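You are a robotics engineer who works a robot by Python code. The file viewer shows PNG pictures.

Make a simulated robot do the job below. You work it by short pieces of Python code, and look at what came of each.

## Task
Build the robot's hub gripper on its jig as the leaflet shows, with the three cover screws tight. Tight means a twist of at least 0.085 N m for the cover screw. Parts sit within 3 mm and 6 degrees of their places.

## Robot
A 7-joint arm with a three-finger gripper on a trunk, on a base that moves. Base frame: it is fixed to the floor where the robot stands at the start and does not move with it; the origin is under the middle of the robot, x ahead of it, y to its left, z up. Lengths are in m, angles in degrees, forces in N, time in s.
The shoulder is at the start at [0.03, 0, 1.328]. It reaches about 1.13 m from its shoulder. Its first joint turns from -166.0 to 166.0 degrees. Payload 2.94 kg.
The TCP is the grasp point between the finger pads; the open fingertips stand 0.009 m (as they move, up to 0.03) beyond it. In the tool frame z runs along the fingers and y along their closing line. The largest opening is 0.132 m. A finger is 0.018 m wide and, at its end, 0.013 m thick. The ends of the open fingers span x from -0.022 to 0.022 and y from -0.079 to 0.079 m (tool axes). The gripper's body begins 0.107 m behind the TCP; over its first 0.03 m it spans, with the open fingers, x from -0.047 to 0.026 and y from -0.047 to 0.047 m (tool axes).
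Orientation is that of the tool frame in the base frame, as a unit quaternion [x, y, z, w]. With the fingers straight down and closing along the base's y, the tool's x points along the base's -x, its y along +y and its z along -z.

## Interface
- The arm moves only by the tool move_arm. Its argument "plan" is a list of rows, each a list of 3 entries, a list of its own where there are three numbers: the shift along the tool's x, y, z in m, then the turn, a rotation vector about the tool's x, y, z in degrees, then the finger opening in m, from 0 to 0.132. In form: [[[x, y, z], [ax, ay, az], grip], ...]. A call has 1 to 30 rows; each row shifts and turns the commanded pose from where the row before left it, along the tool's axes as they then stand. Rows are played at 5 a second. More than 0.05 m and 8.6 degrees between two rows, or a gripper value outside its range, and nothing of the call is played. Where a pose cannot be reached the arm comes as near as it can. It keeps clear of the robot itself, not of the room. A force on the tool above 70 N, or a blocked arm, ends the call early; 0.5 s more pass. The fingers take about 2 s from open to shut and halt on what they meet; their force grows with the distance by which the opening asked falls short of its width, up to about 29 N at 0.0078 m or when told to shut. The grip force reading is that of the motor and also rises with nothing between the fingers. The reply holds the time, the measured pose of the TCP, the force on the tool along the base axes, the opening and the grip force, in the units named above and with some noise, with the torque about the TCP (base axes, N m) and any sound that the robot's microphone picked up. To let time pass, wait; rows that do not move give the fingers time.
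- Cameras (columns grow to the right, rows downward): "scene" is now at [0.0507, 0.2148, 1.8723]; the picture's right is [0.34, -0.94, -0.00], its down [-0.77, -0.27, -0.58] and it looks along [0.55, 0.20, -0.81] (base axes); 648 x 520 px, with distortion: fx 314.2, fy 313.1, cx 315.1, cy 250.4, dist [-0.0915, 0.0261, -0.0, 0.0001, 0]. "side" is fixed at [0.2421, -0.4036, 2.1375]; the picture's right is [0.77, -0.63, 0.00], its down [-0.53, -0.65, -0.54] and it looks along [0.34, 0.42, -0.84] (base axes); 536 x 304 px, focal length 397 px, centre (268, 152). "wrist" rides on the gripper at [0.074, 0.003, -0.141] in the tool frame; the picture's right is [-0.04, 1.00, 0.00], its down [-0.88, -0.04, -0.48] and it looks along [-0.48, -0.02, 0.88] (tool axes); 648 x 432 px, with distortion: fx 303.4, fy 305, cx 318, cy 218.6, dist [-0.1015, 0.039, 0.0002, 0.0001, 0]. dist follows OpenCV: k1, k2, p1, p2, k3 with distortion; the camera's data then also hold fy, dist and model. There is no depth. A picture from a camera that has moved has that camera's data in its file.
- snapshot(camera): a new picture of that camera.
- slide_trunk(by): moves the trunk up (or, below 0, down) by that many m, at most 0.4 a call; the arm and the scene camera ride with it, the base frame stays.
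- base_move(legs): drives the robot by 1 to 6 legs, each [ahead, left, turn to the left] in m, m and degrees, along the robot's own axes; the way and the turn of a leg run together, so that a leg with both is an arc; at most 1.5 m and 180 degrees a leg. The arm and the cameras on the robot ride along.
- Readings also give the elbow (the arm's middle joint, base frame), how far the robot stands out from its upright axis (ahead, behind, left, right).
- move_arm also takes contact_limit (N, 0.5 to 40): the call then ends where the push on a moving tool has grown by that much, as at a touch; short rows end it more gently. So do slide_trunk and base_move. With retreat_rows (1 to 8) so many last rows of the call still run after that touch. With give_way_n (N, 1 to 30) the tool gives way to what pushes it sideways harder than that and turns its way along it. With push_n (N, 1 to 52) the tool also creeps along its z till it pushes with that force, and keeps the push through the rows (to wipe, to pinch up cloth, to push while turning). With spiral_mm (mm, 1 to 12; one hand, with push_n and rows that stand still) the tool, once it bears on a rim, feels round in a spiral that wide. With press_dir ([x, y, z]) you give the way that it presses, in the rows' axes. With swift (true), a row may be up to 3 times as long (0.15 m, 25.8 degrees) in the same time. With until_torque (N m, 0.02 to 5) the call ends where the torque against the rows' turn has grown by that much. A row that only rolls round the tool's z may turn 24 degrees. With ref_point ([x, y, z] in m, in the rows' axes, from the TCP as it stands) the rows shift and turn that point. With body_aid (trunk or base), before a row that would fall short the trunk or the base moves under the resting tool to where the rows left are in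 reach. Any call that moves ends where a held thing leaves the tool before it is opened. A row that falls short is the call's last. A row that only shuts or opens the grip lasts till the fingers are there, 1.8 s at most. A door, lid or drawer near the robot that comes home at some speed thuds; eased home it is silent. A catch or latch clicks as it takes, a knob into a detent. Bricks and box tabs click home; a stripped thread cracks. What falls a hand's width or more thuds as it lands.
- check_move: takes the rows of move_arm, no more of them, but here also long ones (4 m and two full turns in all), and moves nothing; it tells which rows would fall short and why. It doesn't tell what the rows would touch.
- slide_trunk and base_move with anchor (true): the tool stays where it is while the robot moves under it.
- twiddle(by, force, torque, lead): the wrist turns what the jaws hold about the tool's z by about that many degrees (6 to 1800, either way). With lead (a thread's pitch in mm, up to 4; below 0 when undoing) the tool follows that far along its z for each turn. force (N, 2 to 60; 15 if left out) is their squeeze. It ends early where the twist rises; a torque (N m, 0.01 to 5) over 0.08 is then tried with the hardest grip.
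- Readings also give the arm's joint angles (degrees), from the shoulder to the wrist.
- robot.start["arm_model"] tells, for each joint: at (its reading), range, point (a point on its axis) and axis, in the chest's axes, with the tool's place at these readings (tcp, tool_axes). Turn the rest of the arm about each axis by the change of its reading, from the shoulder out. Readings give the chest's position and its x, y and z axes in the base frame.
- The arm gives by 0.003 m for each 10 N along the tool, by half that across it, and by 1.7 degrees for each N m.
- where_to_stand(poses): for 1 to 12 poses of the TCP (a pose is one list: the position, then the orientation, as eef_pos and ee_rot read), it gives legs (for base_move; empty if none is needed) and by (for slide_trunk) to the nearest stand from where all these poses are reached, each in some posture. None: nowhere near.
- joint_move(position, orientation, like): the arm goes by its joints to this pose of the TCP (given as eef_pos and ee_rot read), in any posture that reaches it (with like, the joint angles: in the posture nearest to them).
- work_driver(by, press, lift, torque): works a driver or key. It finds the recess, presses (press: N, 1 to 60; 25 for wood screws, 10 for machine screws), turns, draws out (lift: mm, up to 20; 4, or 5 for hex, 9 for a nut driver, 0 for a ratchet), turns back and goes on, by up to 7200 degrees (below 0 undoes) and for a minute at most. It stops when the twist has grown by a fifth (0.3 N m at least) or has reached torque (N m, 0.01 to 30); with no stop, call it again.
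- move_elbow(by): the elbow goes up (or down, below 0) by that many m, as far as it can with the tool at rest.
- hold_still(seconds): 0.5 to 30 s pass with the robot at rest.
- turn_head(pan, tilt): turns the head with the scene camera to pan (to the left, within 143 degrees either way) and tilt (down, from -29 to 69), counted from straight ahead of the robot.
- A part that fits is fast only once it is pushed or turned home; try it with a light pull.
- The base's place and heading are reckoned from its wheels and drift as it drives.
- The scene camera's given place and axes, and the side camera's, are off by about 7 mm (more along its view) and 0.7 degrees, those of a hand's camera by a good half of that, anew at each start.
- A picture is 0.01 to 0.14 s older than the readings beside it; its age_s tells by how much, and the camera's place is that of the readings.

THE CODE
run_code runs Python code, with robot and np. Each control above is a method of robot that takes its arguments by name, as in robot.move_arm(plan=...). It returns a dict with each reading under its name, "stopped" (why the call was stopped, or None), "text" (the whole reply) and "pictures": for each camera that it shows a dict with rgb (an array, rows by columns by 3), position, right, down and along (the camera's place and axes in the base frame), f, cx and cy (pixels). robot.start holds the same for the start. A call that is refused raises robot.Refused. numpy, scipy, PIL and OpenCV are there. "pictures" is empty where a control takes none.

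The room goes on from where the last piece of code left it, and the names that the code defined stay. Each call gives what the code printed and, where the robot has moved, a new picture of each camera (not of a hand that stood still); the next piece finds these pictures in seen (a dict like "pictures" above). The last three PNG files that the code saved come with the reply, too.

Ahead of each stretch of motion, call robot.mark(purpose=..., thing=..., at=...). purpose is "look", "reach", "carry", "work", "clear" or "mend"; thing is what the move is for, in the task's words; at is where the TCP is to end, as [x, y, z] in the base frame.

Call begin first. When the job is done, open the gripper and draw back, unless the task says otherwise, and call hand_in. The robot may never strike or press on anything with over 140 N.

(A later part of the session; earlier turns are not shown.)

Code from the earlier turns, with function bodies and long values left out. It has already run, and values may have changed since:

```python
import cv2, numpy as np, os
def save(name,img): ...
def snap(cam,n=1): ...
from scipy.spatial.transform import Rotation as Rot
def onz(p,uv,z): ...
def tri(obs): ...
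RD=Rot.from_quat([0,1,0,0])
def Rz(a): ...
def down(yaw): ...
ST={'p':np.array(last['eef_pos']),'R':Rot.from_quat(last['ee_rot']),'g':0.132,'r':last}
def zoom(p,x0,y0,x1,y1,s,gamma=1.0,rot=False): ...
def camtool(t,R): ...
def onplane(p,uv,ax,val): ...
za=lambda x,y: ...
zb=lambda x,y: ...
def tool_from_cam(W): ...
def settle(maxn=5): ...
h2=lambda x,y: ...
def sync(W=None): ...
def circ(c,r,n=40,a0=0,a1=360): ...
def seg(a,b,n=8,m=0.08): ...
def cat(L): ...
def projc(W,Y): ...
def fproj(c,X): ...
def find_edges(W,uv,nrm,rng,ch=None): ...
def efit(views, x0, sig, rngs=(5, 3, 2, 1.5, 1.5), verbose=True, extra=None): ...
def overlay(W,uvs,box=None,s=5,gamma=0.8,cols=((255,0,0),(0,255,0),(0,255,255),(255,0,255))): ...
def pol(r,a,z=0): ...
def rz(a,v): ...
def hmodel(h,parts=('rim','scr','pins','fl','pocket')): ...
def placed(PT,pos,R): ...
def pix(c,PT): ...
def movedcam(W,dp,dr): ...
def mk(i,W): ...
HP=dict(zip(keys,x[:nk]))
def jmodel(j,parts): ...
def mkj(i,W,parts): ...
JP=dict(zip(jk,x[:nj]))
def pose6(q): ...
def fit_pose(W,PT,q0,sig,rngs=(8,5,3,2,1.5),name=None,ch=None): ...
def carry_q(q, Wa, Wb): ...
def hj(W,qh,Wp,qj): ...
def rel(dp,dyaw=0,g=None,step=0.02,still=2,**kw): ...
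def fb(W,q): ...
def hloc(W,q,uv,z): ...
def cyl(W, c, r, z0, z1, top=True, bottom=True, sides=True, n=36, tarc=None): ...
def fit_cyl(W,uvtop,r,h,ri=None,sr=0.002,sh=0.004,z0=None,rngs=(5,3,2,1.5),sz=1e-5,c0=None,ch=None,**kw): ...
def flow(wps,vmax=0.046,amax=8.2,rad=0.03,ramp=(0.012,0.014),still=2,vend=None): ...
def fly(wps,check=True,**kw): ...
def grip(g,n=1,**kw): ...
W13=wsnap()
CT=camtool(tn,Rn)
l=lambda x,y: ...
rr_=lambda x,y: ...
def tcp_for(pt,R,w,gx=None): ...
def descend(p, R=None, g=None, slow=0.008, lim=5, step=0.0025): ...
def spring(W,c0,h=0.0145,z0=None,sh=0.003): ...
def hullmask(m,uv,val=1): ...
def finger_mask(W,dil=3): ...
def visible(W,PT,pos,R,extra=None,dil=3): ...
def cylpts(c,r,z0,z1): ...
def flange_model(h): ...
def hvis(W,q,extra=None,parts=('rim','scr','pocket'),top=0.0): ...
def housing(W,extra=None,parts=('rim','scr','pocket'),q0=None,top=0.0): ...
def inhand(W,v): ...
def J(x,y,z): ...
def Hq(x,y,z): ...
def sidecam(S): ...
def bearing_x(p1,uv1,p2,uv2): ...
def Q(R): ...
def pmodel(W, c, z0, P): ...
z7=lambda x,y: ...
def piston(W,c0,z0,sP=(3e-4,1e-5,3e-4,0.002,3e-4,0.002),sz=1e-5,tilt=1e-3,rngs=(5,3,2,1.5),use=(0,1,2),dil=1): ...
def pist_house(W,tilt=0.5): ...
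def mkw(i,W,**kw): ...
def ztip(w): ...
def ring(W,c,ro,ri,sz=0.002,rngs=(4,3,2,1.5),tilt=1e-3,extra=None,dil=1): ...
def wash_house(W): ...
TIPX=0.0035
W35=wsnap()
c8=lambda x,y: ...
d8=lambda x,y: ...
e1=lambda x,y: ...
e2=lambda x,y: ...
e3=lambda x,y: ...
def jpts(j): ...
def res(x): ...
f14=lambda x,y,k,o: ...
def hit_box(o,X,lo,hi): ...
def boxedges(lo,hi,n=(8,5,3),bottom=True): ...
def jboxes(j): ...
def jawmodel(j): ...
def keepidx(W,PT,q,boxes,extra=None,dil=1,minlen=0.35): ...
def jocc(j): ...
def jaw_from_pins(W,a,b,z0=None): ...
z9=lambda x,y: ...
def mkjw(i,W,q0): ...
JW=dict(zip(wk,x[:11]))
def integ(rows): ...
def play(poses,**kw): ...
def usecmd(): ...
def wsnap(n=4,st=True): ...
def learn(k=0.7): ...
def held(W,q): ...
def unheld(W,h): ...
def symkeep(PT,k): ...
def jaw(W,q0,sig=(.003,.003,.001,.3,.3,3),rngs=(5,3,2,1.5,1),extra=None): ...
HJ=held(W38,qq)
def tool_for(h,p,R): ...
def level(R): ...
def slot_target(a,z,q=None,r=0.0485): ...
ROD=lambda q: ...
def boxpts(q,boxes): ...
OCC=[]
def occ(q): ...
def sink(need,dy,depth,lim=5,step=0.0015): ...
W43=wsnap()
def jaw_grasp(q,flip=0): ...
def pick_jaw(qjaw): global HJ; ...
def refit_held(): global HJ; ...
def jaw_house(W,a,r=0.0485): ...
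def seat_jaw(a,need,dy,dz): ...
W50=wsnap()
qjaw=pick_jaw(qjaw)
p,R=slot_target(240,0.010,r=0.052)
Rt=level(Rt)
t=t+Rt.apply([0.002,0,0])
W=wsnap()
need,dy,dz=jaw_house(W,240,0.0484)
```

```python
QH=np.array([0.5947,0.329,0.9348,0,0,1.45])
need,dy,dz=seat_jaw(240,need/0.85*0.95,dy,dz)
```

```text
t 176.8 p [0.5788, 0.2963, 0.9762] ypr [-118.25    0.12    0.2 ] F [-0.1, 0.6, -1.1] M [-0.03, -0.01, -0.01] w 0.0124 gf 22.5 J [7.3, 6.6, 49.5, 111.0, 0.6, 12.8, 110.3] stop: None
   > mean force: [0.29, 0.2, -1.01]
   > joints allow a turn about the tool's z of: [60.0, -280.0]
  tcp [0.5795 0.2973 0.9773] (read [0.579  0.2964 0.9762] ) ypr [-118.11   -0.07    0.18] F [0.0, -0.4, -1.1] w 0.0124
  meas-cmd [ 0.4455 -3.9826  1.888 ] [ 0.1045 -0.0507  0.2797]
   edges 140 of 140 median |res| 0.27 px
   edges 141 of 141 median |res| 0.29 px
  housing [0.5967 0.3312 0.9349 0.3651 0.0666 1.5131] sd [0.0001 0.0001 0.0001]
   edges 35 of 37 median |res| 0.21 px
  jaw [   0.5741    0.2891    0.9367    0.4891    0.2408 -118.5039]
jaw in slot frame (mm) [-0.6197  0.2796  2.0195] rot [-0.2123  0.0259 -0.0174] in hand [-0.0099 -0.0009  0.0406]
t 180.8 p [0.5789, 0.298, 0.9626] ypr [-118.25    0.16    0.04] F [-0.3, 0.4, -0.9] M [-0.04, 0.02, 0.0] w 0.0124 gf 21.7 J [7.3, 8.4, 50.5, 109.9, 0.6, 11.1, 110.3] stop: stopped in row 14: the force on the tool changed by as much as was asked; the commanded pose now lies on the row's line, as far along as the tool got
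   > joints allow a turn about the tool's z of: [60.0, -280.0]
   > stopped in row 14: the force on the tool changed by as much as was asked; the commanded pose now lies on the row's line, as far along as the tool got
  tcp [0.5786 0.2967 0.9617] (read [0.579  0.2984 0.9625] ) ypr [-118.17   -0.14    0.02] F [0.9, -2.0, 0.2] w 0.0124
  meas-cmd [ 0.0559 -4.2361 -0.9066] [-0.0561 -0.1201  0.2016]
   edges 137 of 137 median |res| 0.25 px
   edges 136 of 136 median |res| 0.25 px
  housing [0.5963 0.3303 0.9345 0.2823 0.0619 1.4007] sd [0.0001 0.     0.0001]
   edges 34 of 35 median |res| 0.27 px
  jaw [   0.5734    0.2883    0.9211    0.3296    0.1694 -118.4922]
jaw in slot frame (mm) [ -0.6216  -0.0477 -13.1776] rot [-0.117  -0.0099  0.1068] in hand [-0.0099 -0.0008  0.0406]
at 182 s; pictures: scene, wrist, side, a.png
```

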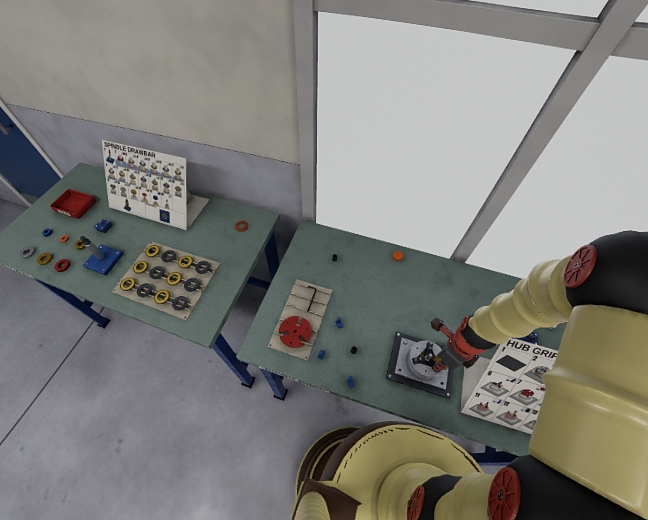

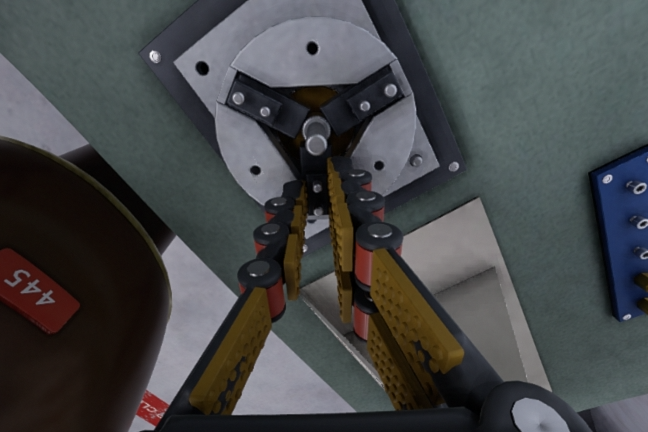

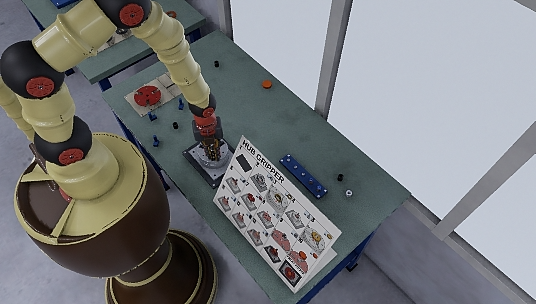

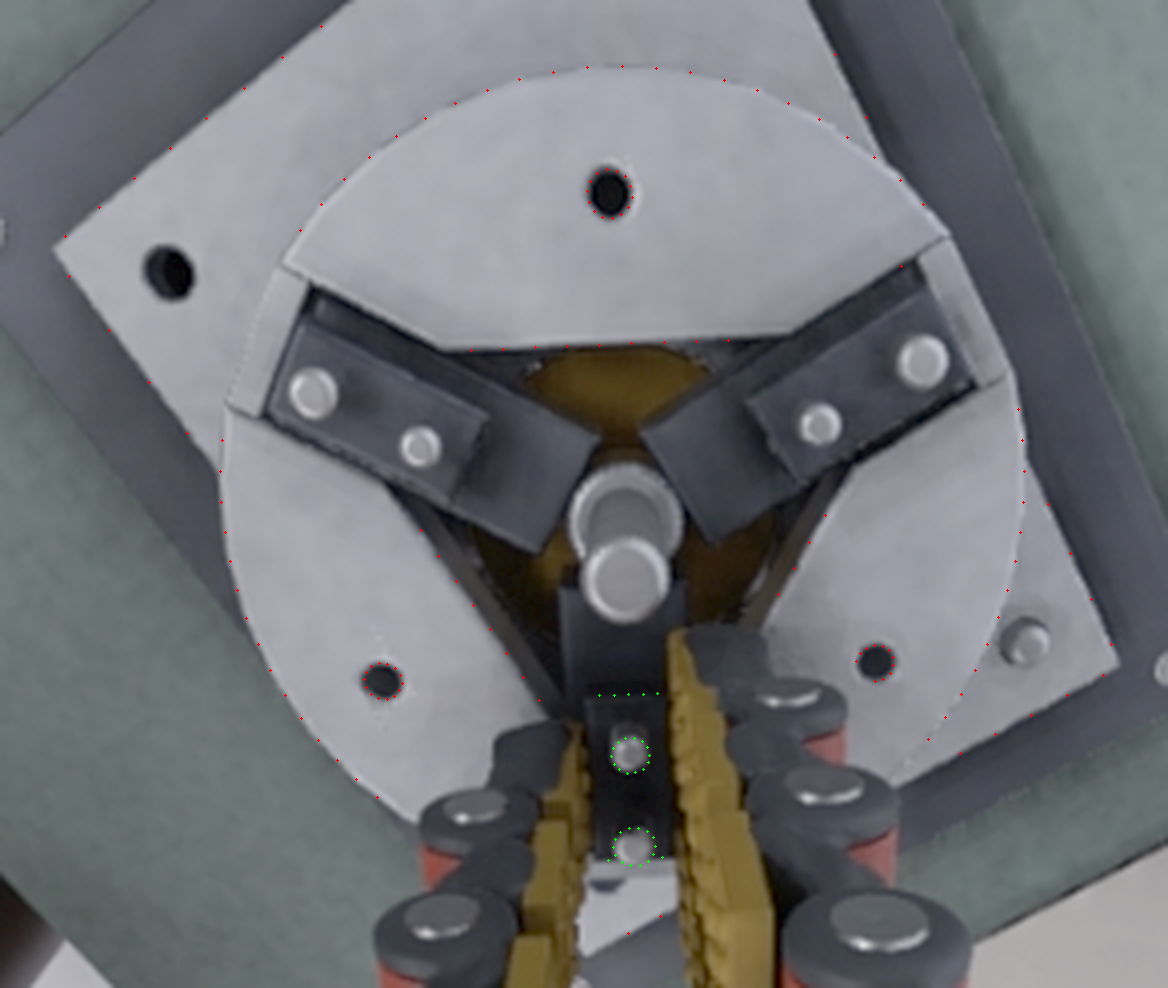

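```python
robot.mark(purpose='clear',thing='jaw',at=(ST['p']+[0,0,0.04]).tolist())
r=grip(0.028); W=wsnap(); q=housing(W,occ(QH)); W3J=W
for a in (0,120,240):
    p,R=slot_target(a,-0.0145,q); x=jaw(W,np.r_[p,q[3:5],q[5]+a],extra=ROD(q),rngs=(2,1.5,1)); print('jaw',a,R.inv().apply(x[:3]-p)*1000+[0,0,-14.5],x[5]-q[5]-a)
OCC.append((240,jocc(JW),0.0485,-0.0145))
S=snap('side',6); C=snap('scene',6)
save('a.png',np.hstack([zoom(S,118,62,198,122,9),zoom(C,260,305,340,365,9)]))
save('b.png',zoom(W13,190,340,340,420,8,0.8))
```

```text
t 182.8 p [0.5785, 0.2979, 0.9619] ypr [-118.25    0.06    0.1 ] F [-0.4, -0.5, -0.3] M [-0.01, 0.0, 0.01] w 0.0279 gf 0.1 J [7.2, 8.3, 50.6, 110.0, 0.1, 10.9, 110.8] stop: None
   > mean force: [0.4, -0.12, 0.18]
   > joints allow a turn about the tool's z of: [60.0, -280.0]
  tcp [0.577  0.2966 0.9617] (read [0.5786 0.2978 0.962 ] ) ypr [-118.18    0.03   -0.07] F [0.4, -0.4, 0.2] w 0.0279
  meas-cmd [-1.5823 -4.3406 -0.8953] [-0.1413  0.0558  0.1947]
   edges 142 of 142 median |res| 0.32 px
   edges 136 of 136 median |res| 0.31 px
  housing [0.5956 0.3302 0.9348 0.2645 0.227  1.3656] sd [0.0001 0.0001 0.0001]
   edges 68 of 71 median |res| 0.25 px
  jaw [0.6438 0.3317 0.9211 0.4785 0.2202 1.0033]
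jaw 0 [ -0.1594   0.264  -13.5458] -0.36226881109777453
   edges 67 of 71 median |res| 0.27 px
  jaw [  0.5698   0.3713   0.92     0.4117   0.1795 122.3523]
jaw 120 [ -0.067    0.5596 -15.1615] 0.9867445838574724
   edges 63 of 63 median |res| 0.32 px
  jaw [  0.5719   0.2877   0.9198   0.263    0.3403 241.965 ]
jaw 240 [  0.2008  -0.2968 -14.8785] 0.5994245739672124
at 183 s; pictures: scene, wrist, side, a.png, b.png
```

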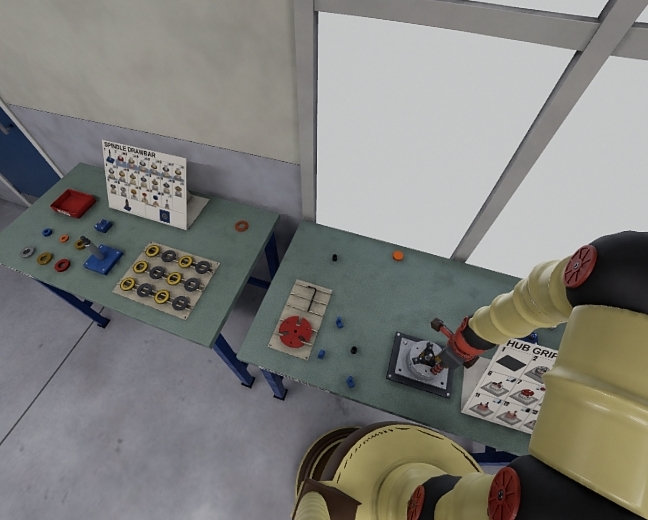

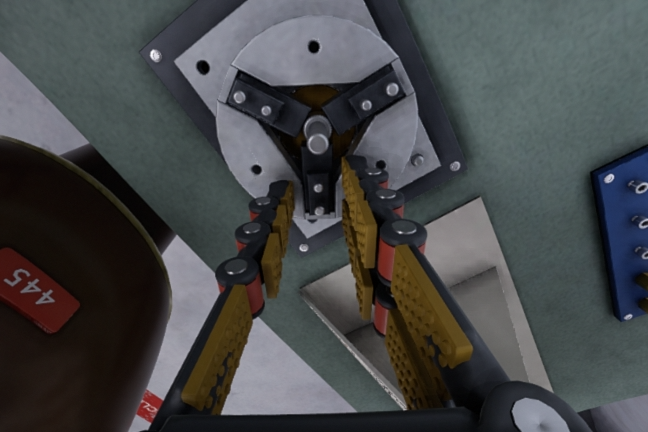

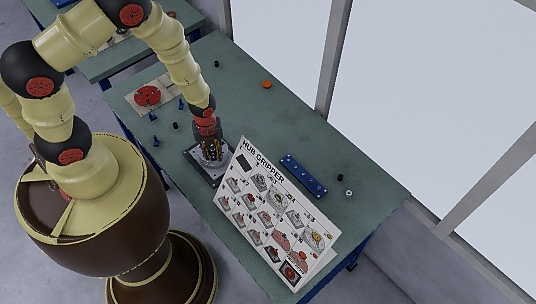

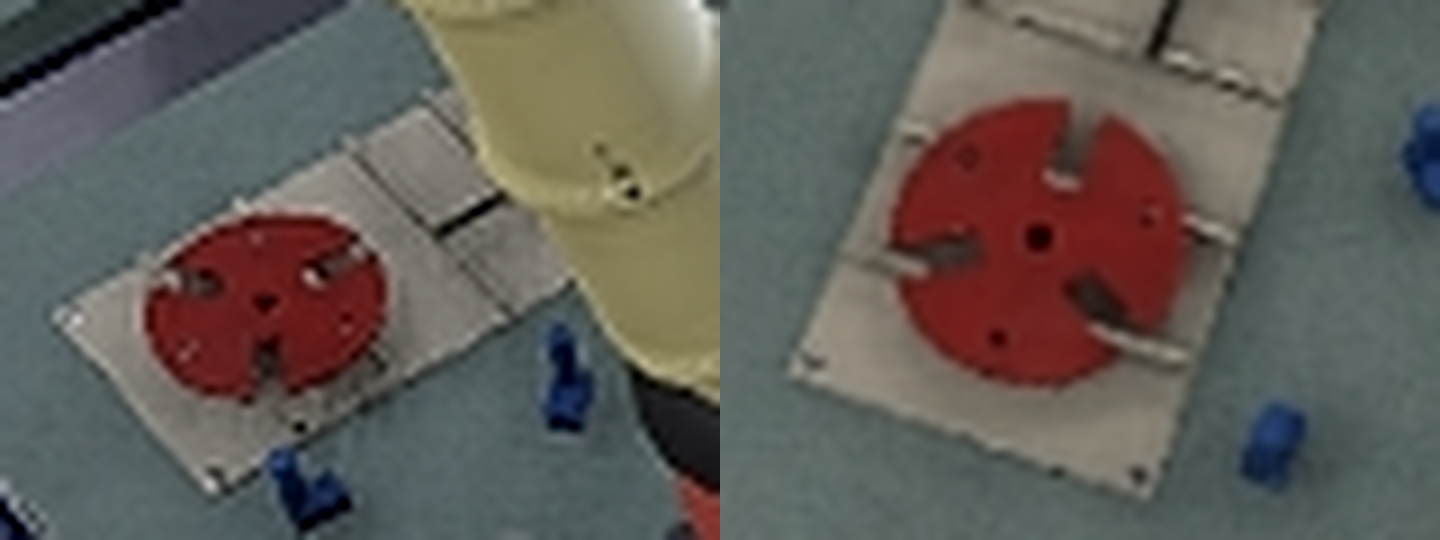

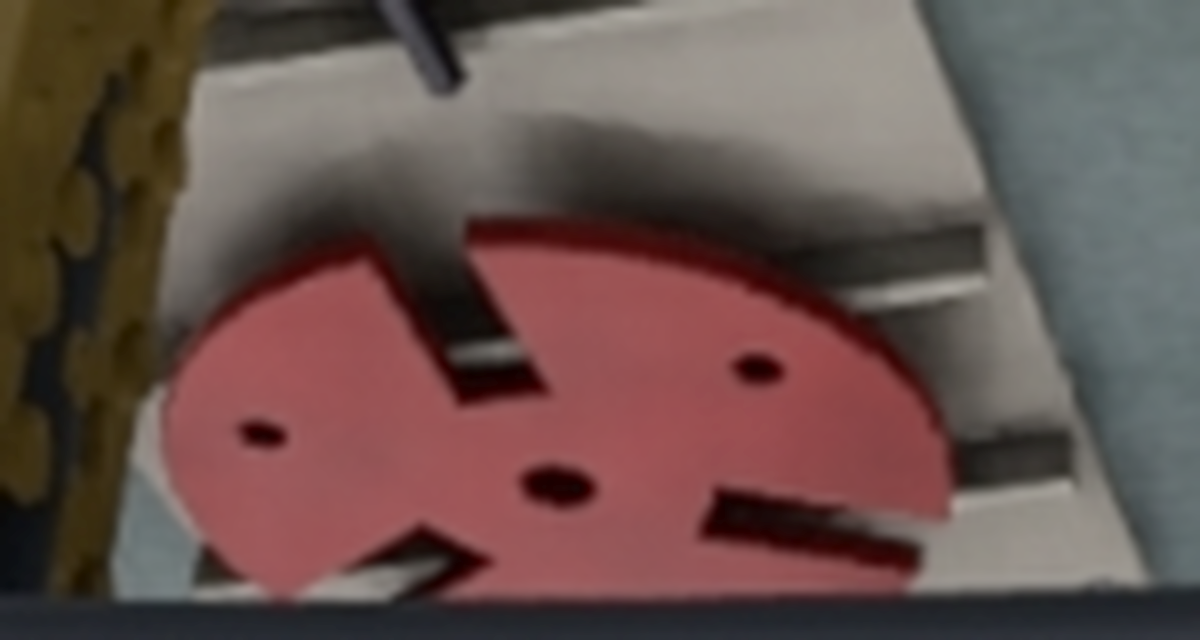

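```python
c,e=tri([(W13,(190+558/8,340+486/8)),(sidecam(S),(118+265/9,62+302/9))]); print(c,e)
t=np.array([c[0],c[1]+0.003,0.94])
robot.mark(purpose='reach',thing='cover',at=t.tolist())
r=fly([(ST['p']+[0,0,0.05],None,0.028),(t+[0,-0.05,0.05],down(-60),0.126),(t,down(-60),0.126)],rad=0.05)
W60=wsnap()
save('a.png',zoom(W60,170,50,470,290,4,0.8))
```

```text
[0.5554 0.7455 0.8807] [0.09435534602041727, 0.024110859103978397]
18 rows
t 187.6 p [0.5588, 0.7481, 0.942] ypr [-60.16   0.04   0.16] F [0.2, 0.3, -0.2] M [-0.01, -0.02, 0.01] w 0.1259 gf 0.0 J [-49.2, 25.9, 42.1, 88.0, 0.5, 23.6, 108.8] stop: None
   > mean force: [-0.14, -0.06, -0.19]
   > joints allow a turn about the tool's z of: [60.0, -280.0]
  tcp [0.5578 0.747  0.9425] (read [0.5587 0.7481 0.942 ] ) ypr [-60.08   0.18   0.05] F [0.5, 0.8, 0.2] w 0.1259
  meas-cmd [-0.7729 -5.9227  0.5545] [-0.0951  0.2403  0.1123]
at 188 s; pictures: scene, wrist, side, a.png
```

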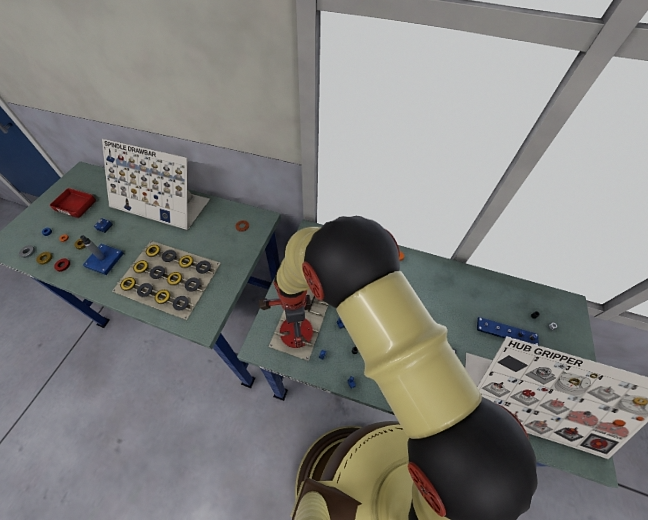

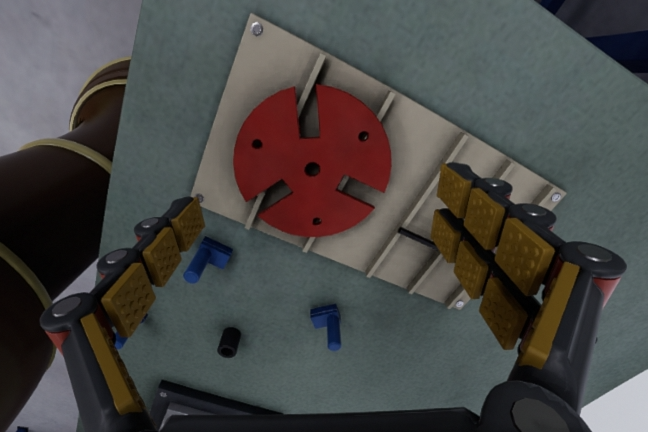

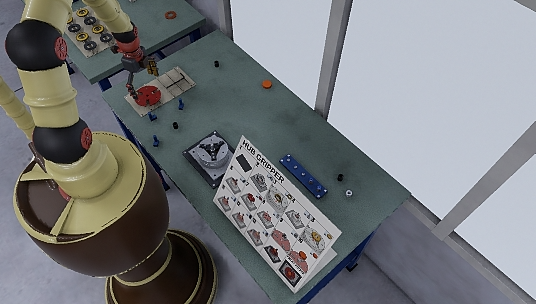

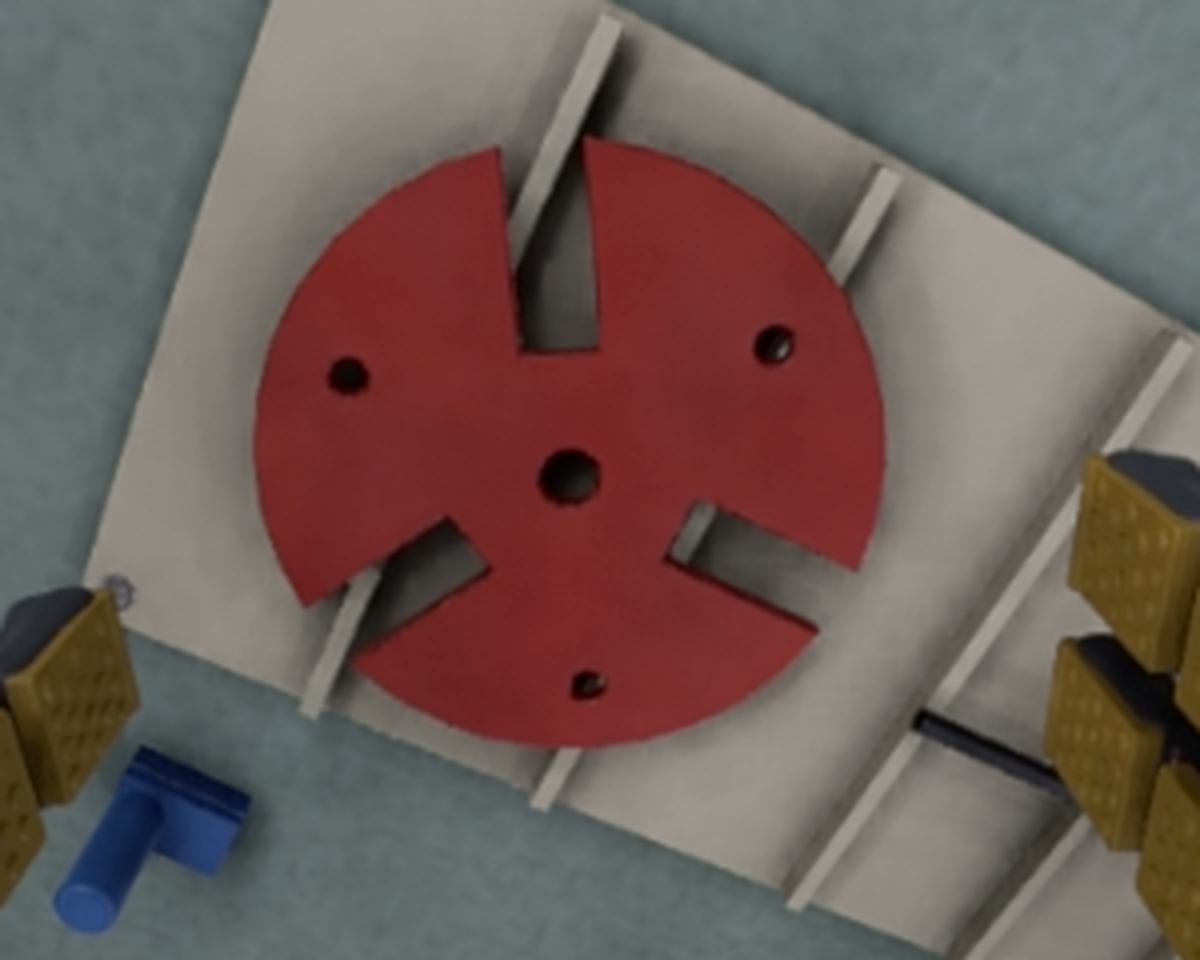

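```python
CV=dict(R=0.055,rc=0.0054,Rs=0.0412,rh=0.0031,sw=0.007,si=0.021,T=0.005); ck=list(CV)
def cmodel(c,parts=('rim','hole','scr','slots')):
    L=[]
    if 'rim' in parts:
        for a in (0,120,240): L.append(circ((0,0,0),c['R'],24,a+10,a+110))
    if 'hole' in parts: L.append(circ((0,0,0),c['rc'],18))
    if 'scr' in parts:
        for a in (60,180,300): L.append(circ(pol(c['Rs'],a),c['rh'],14))
    if 'slots' in parts:
        for a in (0,120,240):
            for sg in (1,-1): L.append(seg(rz(a,(c['si'],sg*c['sw'],0)),rz(a,(c['R'],sg*c['sw'],0)),8))
            L.append(seg(rz(a,(c['si'],c['sw'],0)),rz(a,(c['si'],-c['sw'],0)),4,0.2))
    if 'under' in parts: L+=[circ((0,0,-c['T']),c['R'],14,-50,-10),circ((0,0,-c['T']),c['R'],10,10,35)]
    return cat(L)
z4=lambda x,y:(170+(x+.5)/4-.5,50+(y+.5)/4-.5)
c=onz(W60,z4(569,477),0.8807); s_=onz(W60,z4(774,345),0.8807); yw=np.degrees(np.arctan2(*(s_-c)[[1,0]]))-60; print(c,yw,np.linalg.norm(s_-c))
q60=np.r_[c,0,0,yw]; q13=np.r_[onz(W13,(190+558/8,340+486/8),0.8807),0,0,yw]
def mkc(i,W,q0,parts):
    PT=cmodel(CV,parts); uv=fproj(W,placed(PT,*pose6(q0))[0]); k=(uv[:,1]<411)&(uv[:,0]>213)
    def fn(x):
        PT=cmodel(dict(zip(ck,x[:7])),parts); return pix(W,placed((PT[0][k],PT[1][k]),*pose6(x[7+6*i:13+6*i])))
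    return fn
views=[(W60,mkc(0,W60,q60,('rim','hole','scr','slots'))),(W13,mkc(1,W13,q13,('rim','hole','scr','slots','under')))]
x=efit(views,np.r_[list(CV.values()),q60,q13],np.r_[1e-5,[.001]*6,[.002,.002,.003,.5,.5,1]*2],(4,2.5,1.5,1.5))
CV=dict(zip(ck,x[:7])); print({k:round(float(v),4) for k,v in CV.items()},'\n',x[7:].reshape(-1,6)); qc=x[7:13]
save('a.png',overlay(W60,views[0][1](x)[0])); save('b.png',overlay(W13,views[1][1](x)[0]))
for nm,uv,xx in [('tip near',z4(108,589),.0118),('tip far',z4(140,705),-.0059),('A tip near',z4(1087,458),.0249),('A tip far',z4(1068,583),.0075),('B tip far',z4(1045,752),-.0184)]: print(nm,onplane(CT,uv,0,xx))
```

```text
[0.5514 0.7488 0.8807] 1.3675756523226852 0.04136122817476234
   edges 192 of 192 median |res| 0.18 px
   edges 155 of 155 median |res| 0.20 px
{'R': 0.055, 'rc': 0.005, 'Rs': 0.0412, 'rh': 0.003, 'sw': 0.0064, 'si': 0.0221, 'T': 0.0002} 
 [[ 0.5515  0.7491  0.8811 -0.327   0.7908  1.6037]
 [ 0.5558  0.7458  0.8802  0.3771 -0.3179  1.0802]]
tip near [ 0.0118 -0.0647  0.0052]
tip far [-0.0059 -0.0642  0.0051]
A tip near [0.0249 0.0624 0.0036]
A tip far [0.0075 0.0626 0.0044]
B tip far [-0.0184  0.0629  0.0039]
at 188 s; pictures: a.png, b.png
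```

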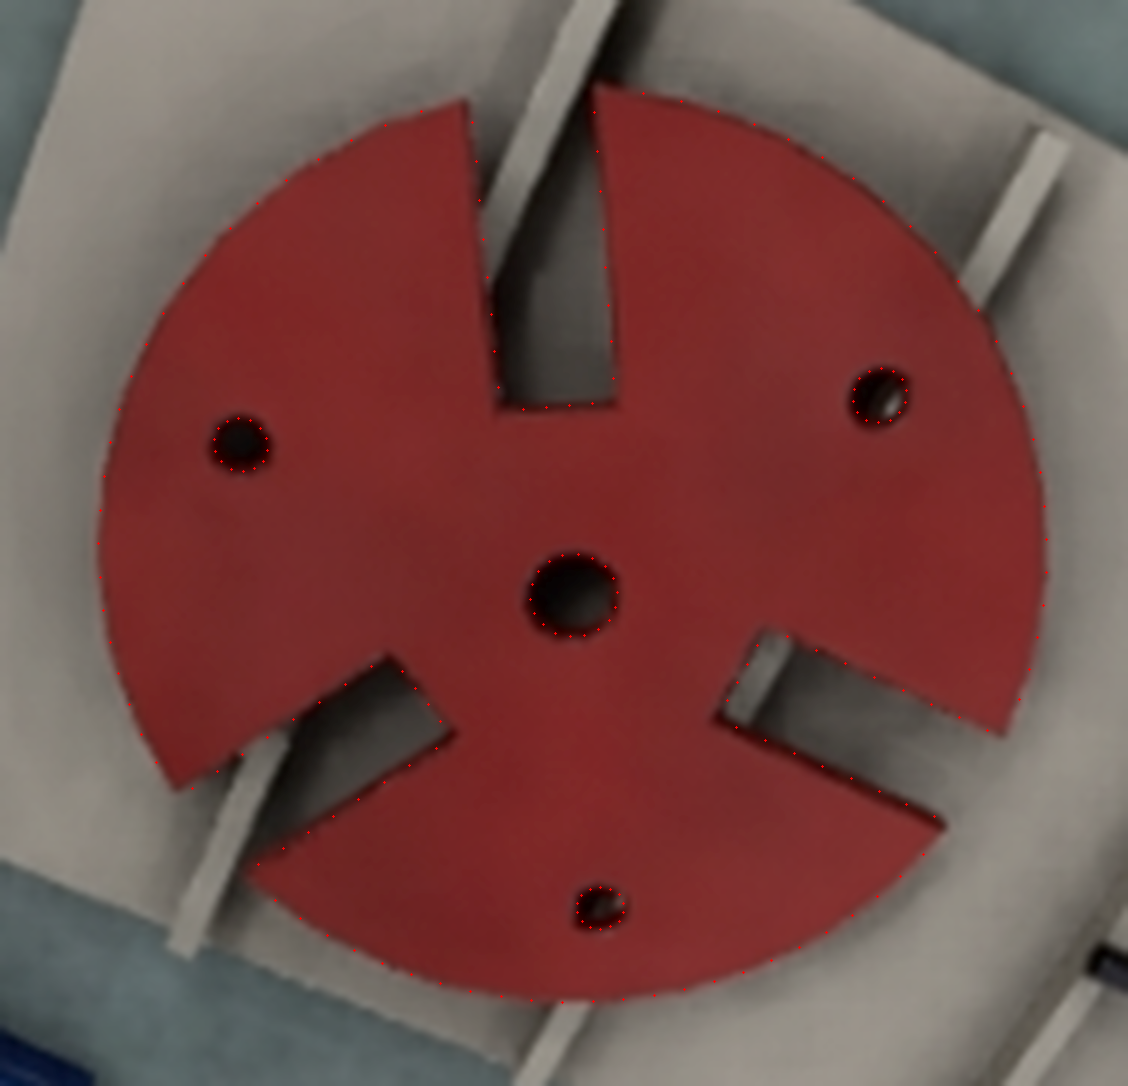

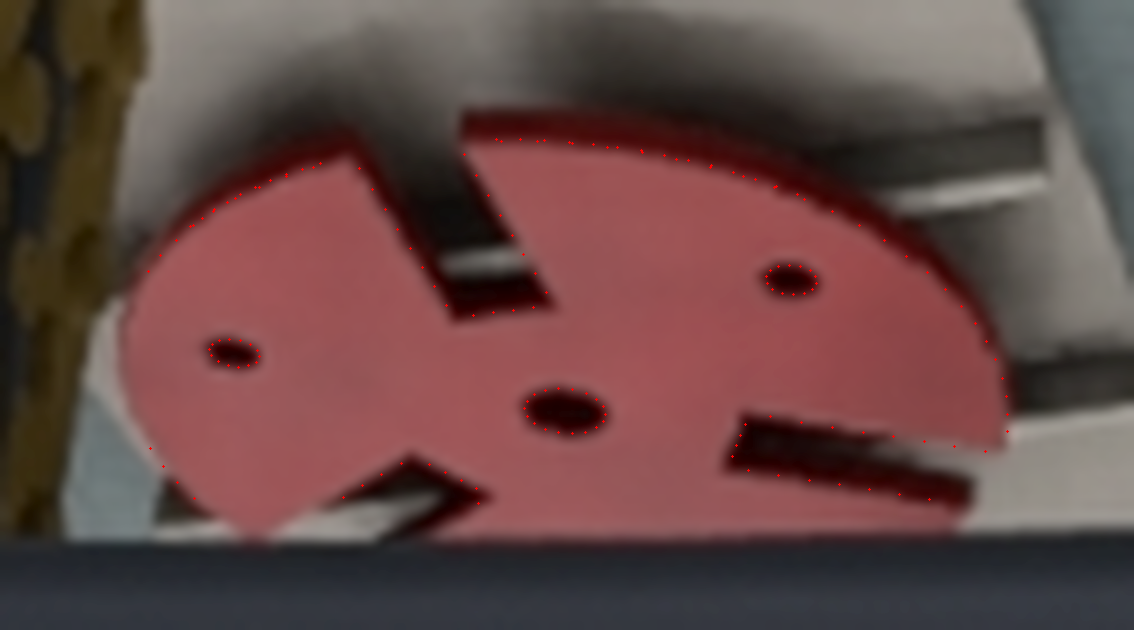

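```python
CV['T']=0.004; GX=np.array([0.0024,-0.0007])
def ztip(w): return float(np.interp(w,[0,0.02,0.04,0.056,0.08,0.1,0.11,0.118,0.126,0.132],[0.0212,0.0224,0.0227,0.022,0.0192,0.015,0.0119,0.0086,0.0046,0.0016]))
def cover(W,q0,sig=(.003,.003,.003,.7,.7,1),rngs=(6,4,2.5,1.5),extra=None,parts=('rim','hole','scr','slots')):
    p,R=pose6(q0); q=fit_pose(W,visible(W,cmodel(CV,parts),p,R,extra,2),q0,sig,rngs); cover.uv=fit_pose.uv; print('  cover',q); return q
Rt=down(qc[5]-60); t=tcp_for(qc[:3]+[0,0,-0.0045+TIPX],Rt,0.11); print(t)
robot.mark(purpose='reach',thing='cover',at=t.tolist())
r=play(flow([(t+[0,0,0.02],Rt,0.121),(t+[0,0,0.0005],Rt,0.121)],vmax=0.015,rad=0.008))
W61=wsnap(); qc=cover(W61,qc); t=tcp_for(qc[:3]+[0,0,-0.0045+TIPX],Rt,0.11); print('off',t-ST['p'])
save('a.png',overlay(W61,cover.uv,(150,70,490,330),4))
```

```text
[0.5534 0.7474 0.892 ]
t 189.6 p [0.5527, 0.7502, 0.8911] ypr [-58.57  -0.16   0.04] F [0.4, 0.3, -0.5] M [-0.01, 0.02, 0.03] w 0.1212 gf 0.1 J [-49.9, 31.2, 43.9, 85.0, -0.2, 19.4, 108.6] stop: None
   > mean force: [-0.33, 0.64, 0.14]
   > joints allow a turn about the tool's z of: [60.0, -280.0]
  tcp [0.5515 0.7477 0.8906] (read [0.5527 0.7503 0.891 ] ) ypr [-58.56  -0.17   0.1 ] F [-0.1, 0.4, 0.1] w 0.1212
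  meas-cmd [-2.8416 -5.7089 -1.3545] [ 0.008   0.0747 -0.0507]
   edges 192 of 192 median |res| 0.20 px
  cover [ 0.5515  0.7491  0.8807 -0.1089  0.6816  1.4965]
off [ 0.0018 -0.0003  0.001 ]
at 190 s; pictures: scene, wrist, side, a.png
```

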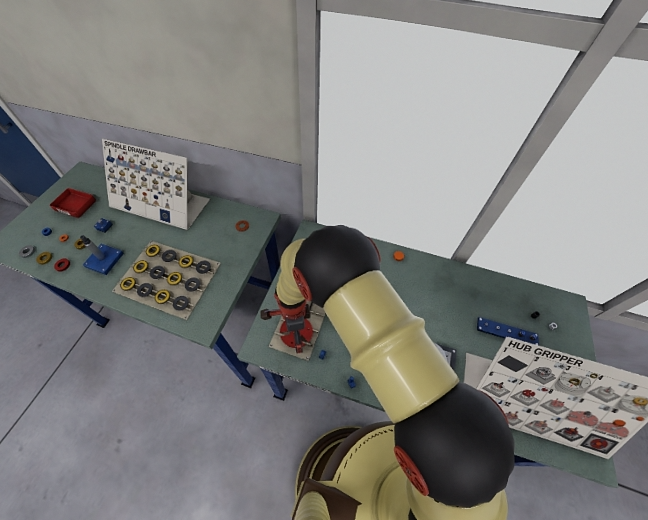

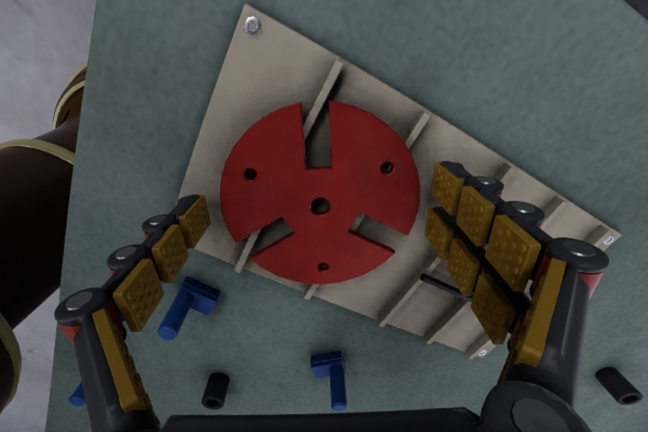

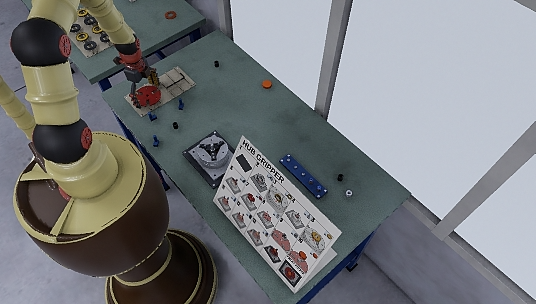

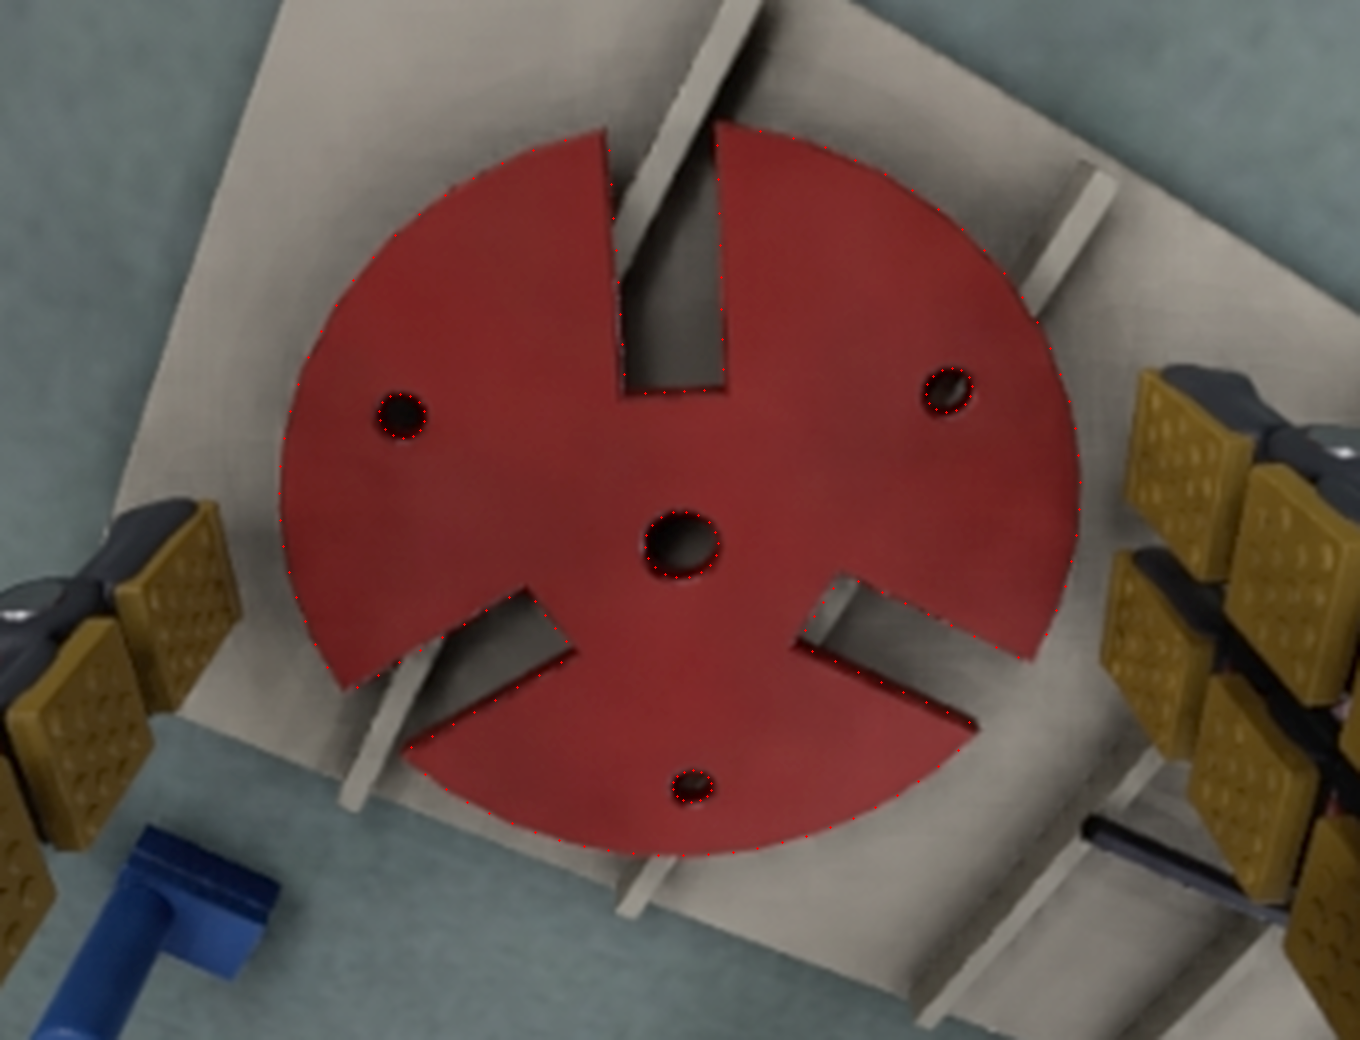

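```python
t=t+[0,0,-0.0005]
r=play([(t,Rt,0.116),(t,Rt,0.116),(t,Rt,0.1)])
W62=wsnap(); qc=cover(W62,qc,sig=(.003,.003,.003,2,2,2)); HCV=held(W62,qc); print(HCV[0],(RD*HCV[1]*Rz(-60)).as_rotvec(degrees=True))
save('a.png',overlay(W62,cover.uv,(150,70,490,330),4))
```

```text
t 191.5 p [0.5535, 0.7485, 0.8908] ypr [-58.57  -0.04  -0.16] F [-1.3, 0.1, 0.1] M [-0.01, 0.02, 0.02] w 0.1098 gf 24.6 J [-49.6, 31.5, 43.6, 84.7, -0.1, 20.0, 108.2] stop: None
   > mean force: [-0.13, -0.06, 0.18]
   > joints allow a turn about the tool's z of: [60.0, -280.0]
  tcp [0.5548 0.7473 0.8921] (read [0.5535 0.7486 0.8909] ) ypr [-58.51   0.08  -0.08] F [-0.4, 0.4, 1.3] w 0.1098
  meas-cmd [-1.401  -5.8649 -0.4126] [-0.0759  0.1511 -0.1652]
   edges 182 of 182 median |res| 0.21 px
  cover [ 0.5529  0.7496  0.8813 -0.0868  0.8089  1.7499]
[ 0.003  -0.0004  0.0108] [-0.6252  0.3814  0.2612]
at 192 s; pictures: scene, wrist, side, a.png
```

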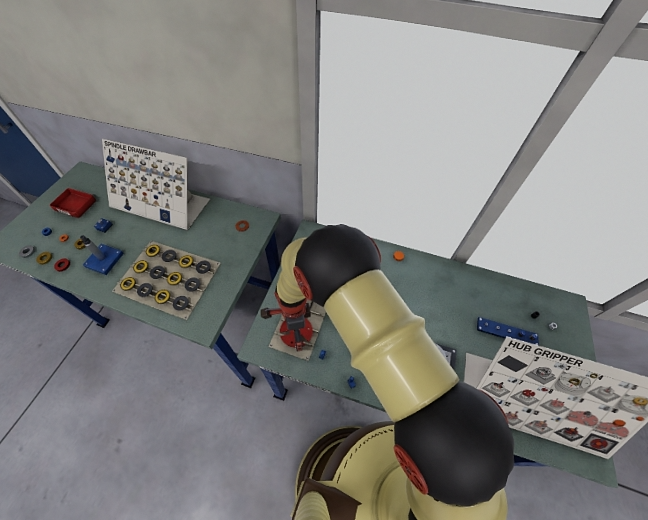

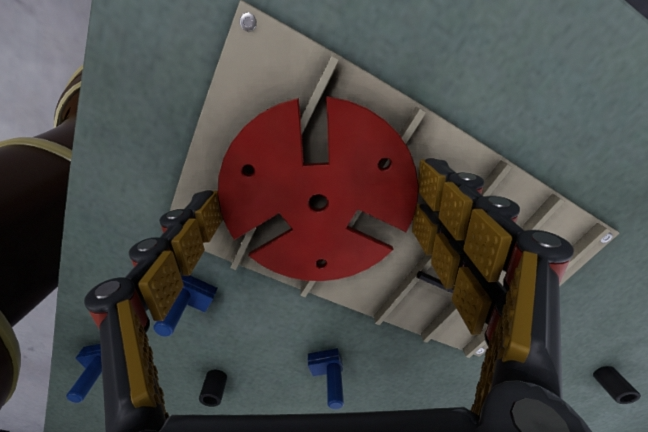

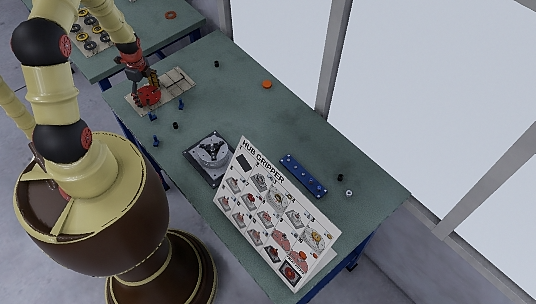

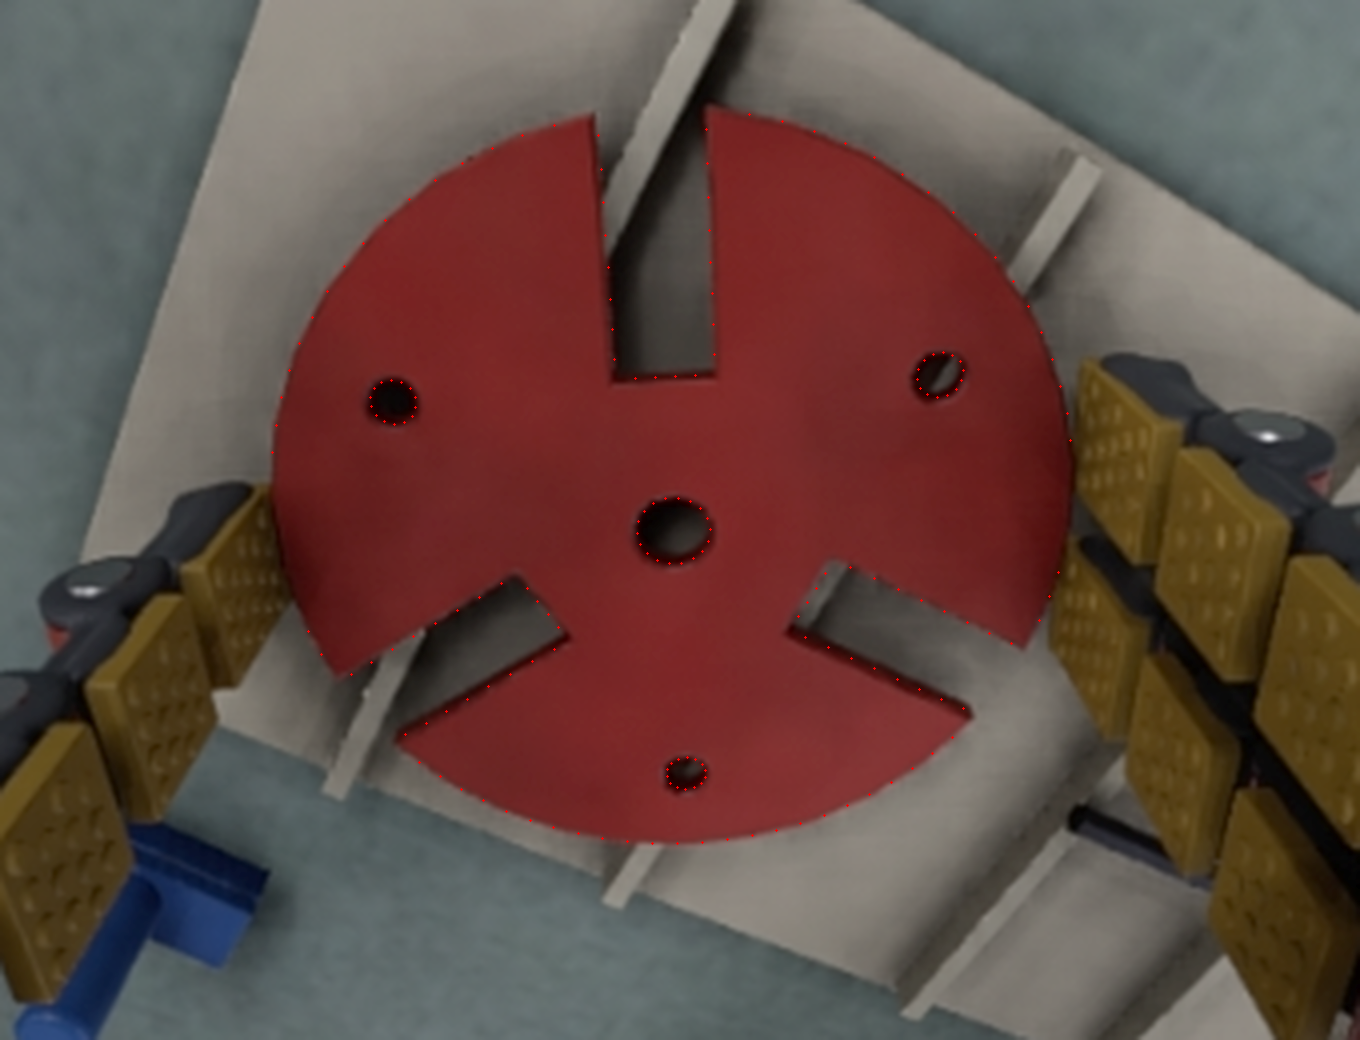

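```python
def rod_top(W,q,r=0.0047):
    p,R=pose6(q); x=ring(W,p+R.apply([0,0,0.0275]),r,None,sz=1e-5,rngs=(3,2,1.5),dil=0); return R.inv().apply(x[:3]-p)
for Wk in (W3J,W43,W35): print(rod_top(Wk,housing(Wk,occ(QH),q0=QH+([0,0,0,0,0,0] if Wk is W3J else [-0.001,-0.002,0,0,0,-0.2])))*1000)
p,R=pose6(QH+[0,0,0.041,0,0,0]); t,Rt=tool_for(HCV,p,R); Rt=level(Rt); t=t+Rt.apply([0.002,0,0]); print(t)
robot.mark(purpose='carry',thing='cover',at=t.tolist())
r=fly([(ST['p']+[0,0,0.10],None,0.1),(t+[0,0.03,0.025],Rt,0.1),(t,Rt,0.1)],rad=0.05,still=3,ramp=(0.008,0.012))
W63=wsnap()
def jig_model():
    return placed(jmodel(JP,('FL','FR','NL','NR')),np.array([0,0,-0.0594]),Rot.identity())
def housing2(W,extra,q0=None,top=0.0):
    q=QH.copy() if q0 is None else q0.copy()
    if q0 is None: q[:2]+=W['tR'].apply([0.002,0,0])[:2]
    for rn in ((7,5,3,2),(2,1.5)):
        p,R=pose6(q); big=[cylpts(p,0.056,p[2]-HP['H'],p[2]+top)]+list(extra)
        fl=R.apply([[x*0.0607,y*0.0804,-HP['H']] for x in (1,-1) for y in (1,-1)])+p
        PT=cat([visible(W,flange_model(HP),p,R,big),visible(W,jig_model(),p,R,big+[fl]),visible(W,cat([circ((-HP['px'],s*HP['py'],-HP['H']),FH,16) for s in (1,-1)][:NFH]+[circ((0,0,0),0.001,1)]),p,R,big)]+([visible(W,hmodel(HP,('rim',)),p,R,list(extra))] if top==0 else []))
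        q=fit_pose(W,PT,q,[.003,.003,.003,.3,.3,.5],rn)
    housing.uv=fit_pose.uv; print('  housing',q,'sd',efit.sd); return q
FH=0.0042; NFH=2
def cover_house(W):
    q0=unheld(W,HCV); q=housing2(W,[cylpts(q0[:3],0.056,q0[2]-0.004,q0[2])])
    x=cover(W,q0,sig=(.002,.002,.001,1,1,1),rngs=(3,2,1.5),extra=cylpts(q[:3],0.0052,min(q0[2],q[2]+0.028),q[2]+0.028) if q0[2]<q[2]+0.03 else None); p,R=pose6(q); pj,Rj=pose6(x)
    d=R.inv().apply(pj-p); dr=(R.inv()*Rj).as_rotvec(degrees=True); print('cover top in housing frame (mm)',d*1000,'rot',dr,'in hand',held(W,x)[0])
    save('a.png',overlay(W,[housing.uv,cover.uv],gamma=0.7)); cover_house.d=d; cover_house.dr=dr
    return -R.apply([d[0],d[1],0]),-dr[2],d[2]
need,dy,dz=cover_house(W63)
```

```text
edges 125 of 125 median |res| 0.32 px
   edges 125 of 125 median |res| 0.30 px
  housing [0.5956 0.3302 0.9348 0.2752 0.2117 1.3683] sd [0.0001 0.0001 0.0001]
   edges 47 of 48 median |res| 0.36 px
  ring [ 0.5961  0.3298  0.9623 -0.      0.    ]
[ 0.4607 -0.2436 27.5031]
   edges 147 of 147 median |res| 0.23 px
   edges 148 of 148 median |res| 0.21 px
  housing [ 0.5937  0.3272  0.9358 -0.2472  0.1272  1.1953] sd [0.     0.0001 0.0001]
   edges 48 of 48 median |res| 0.37 px
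  ring [ 0.5941  0.3276  0.9633 -0.     -0.    ]
[ 0.2795  0.3076 27.5022]
   edges 117 of 117 median |res| 0.13 px
   edges 115 of 115 median |res| 0.15 px
  housing [ 0.594   0.3267  0.9348 -0.4777  0.2954  1.2019] sd [0.0001 0.0001 0.0001]
   edges 48 of 48 median |res| 0.22 px
  ring [ 0.5947  0.3267  0.9623  0.     -0.    ]
[ 0.576  -0.24   27.5011]
[0.5954 0.3284 0.9866]
20 rows
t 196.1 p [0.5969, 0.3313, 0.986] ypr [-58.57   0.06  -0.1 ] F [0.1, -0.2, -0.2] M [-0.02, 0.04, 0.03] w 0.1098 gf 24.6 J [2.1, 7.0, 48.1, 109.7, -0.1, 15.0, 56.5] stop: None
   > mean force: [0.28, -0.04, -1.27]
   > joints allow a turn about the tool's z of: [110.0, -230.0]
  tcp [0.5965 0.3301 0.9857] (read [0.597  0.3313 0.9861] ) ypr [-58.52   0.06  -0.07] F [0.4, 0.9, -1.8] w 0.1098
  meas-cmd [-1.2622 -4.1135 -0.8291] [-0.1445  0.2135  0.1308]
   edges 58 of 58 median |res| 0.17 px
   edges 61 of 61 median |res| 0.21 px
  housing [0.5927 0.3305 0.9336 0.0487 0.3025 1.3768] sd [0.0003 0.0002 0.0006 0.2696 0.2148 0.0854]
   edges 178 of 178 median |res| 0.31 px
  cover [ 0.5946  0.3324  0.9747 -0.4714  0.6531  1.6377]
cover top in housing frame (mm) [ 1.6921  1.8925 41.1008] rot [-0.5107  0.3641  0.2594] in hand [ 0.003  -0.0004  0.0111]
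at 197 s; pictures: scene, wrist, side, a.png
```

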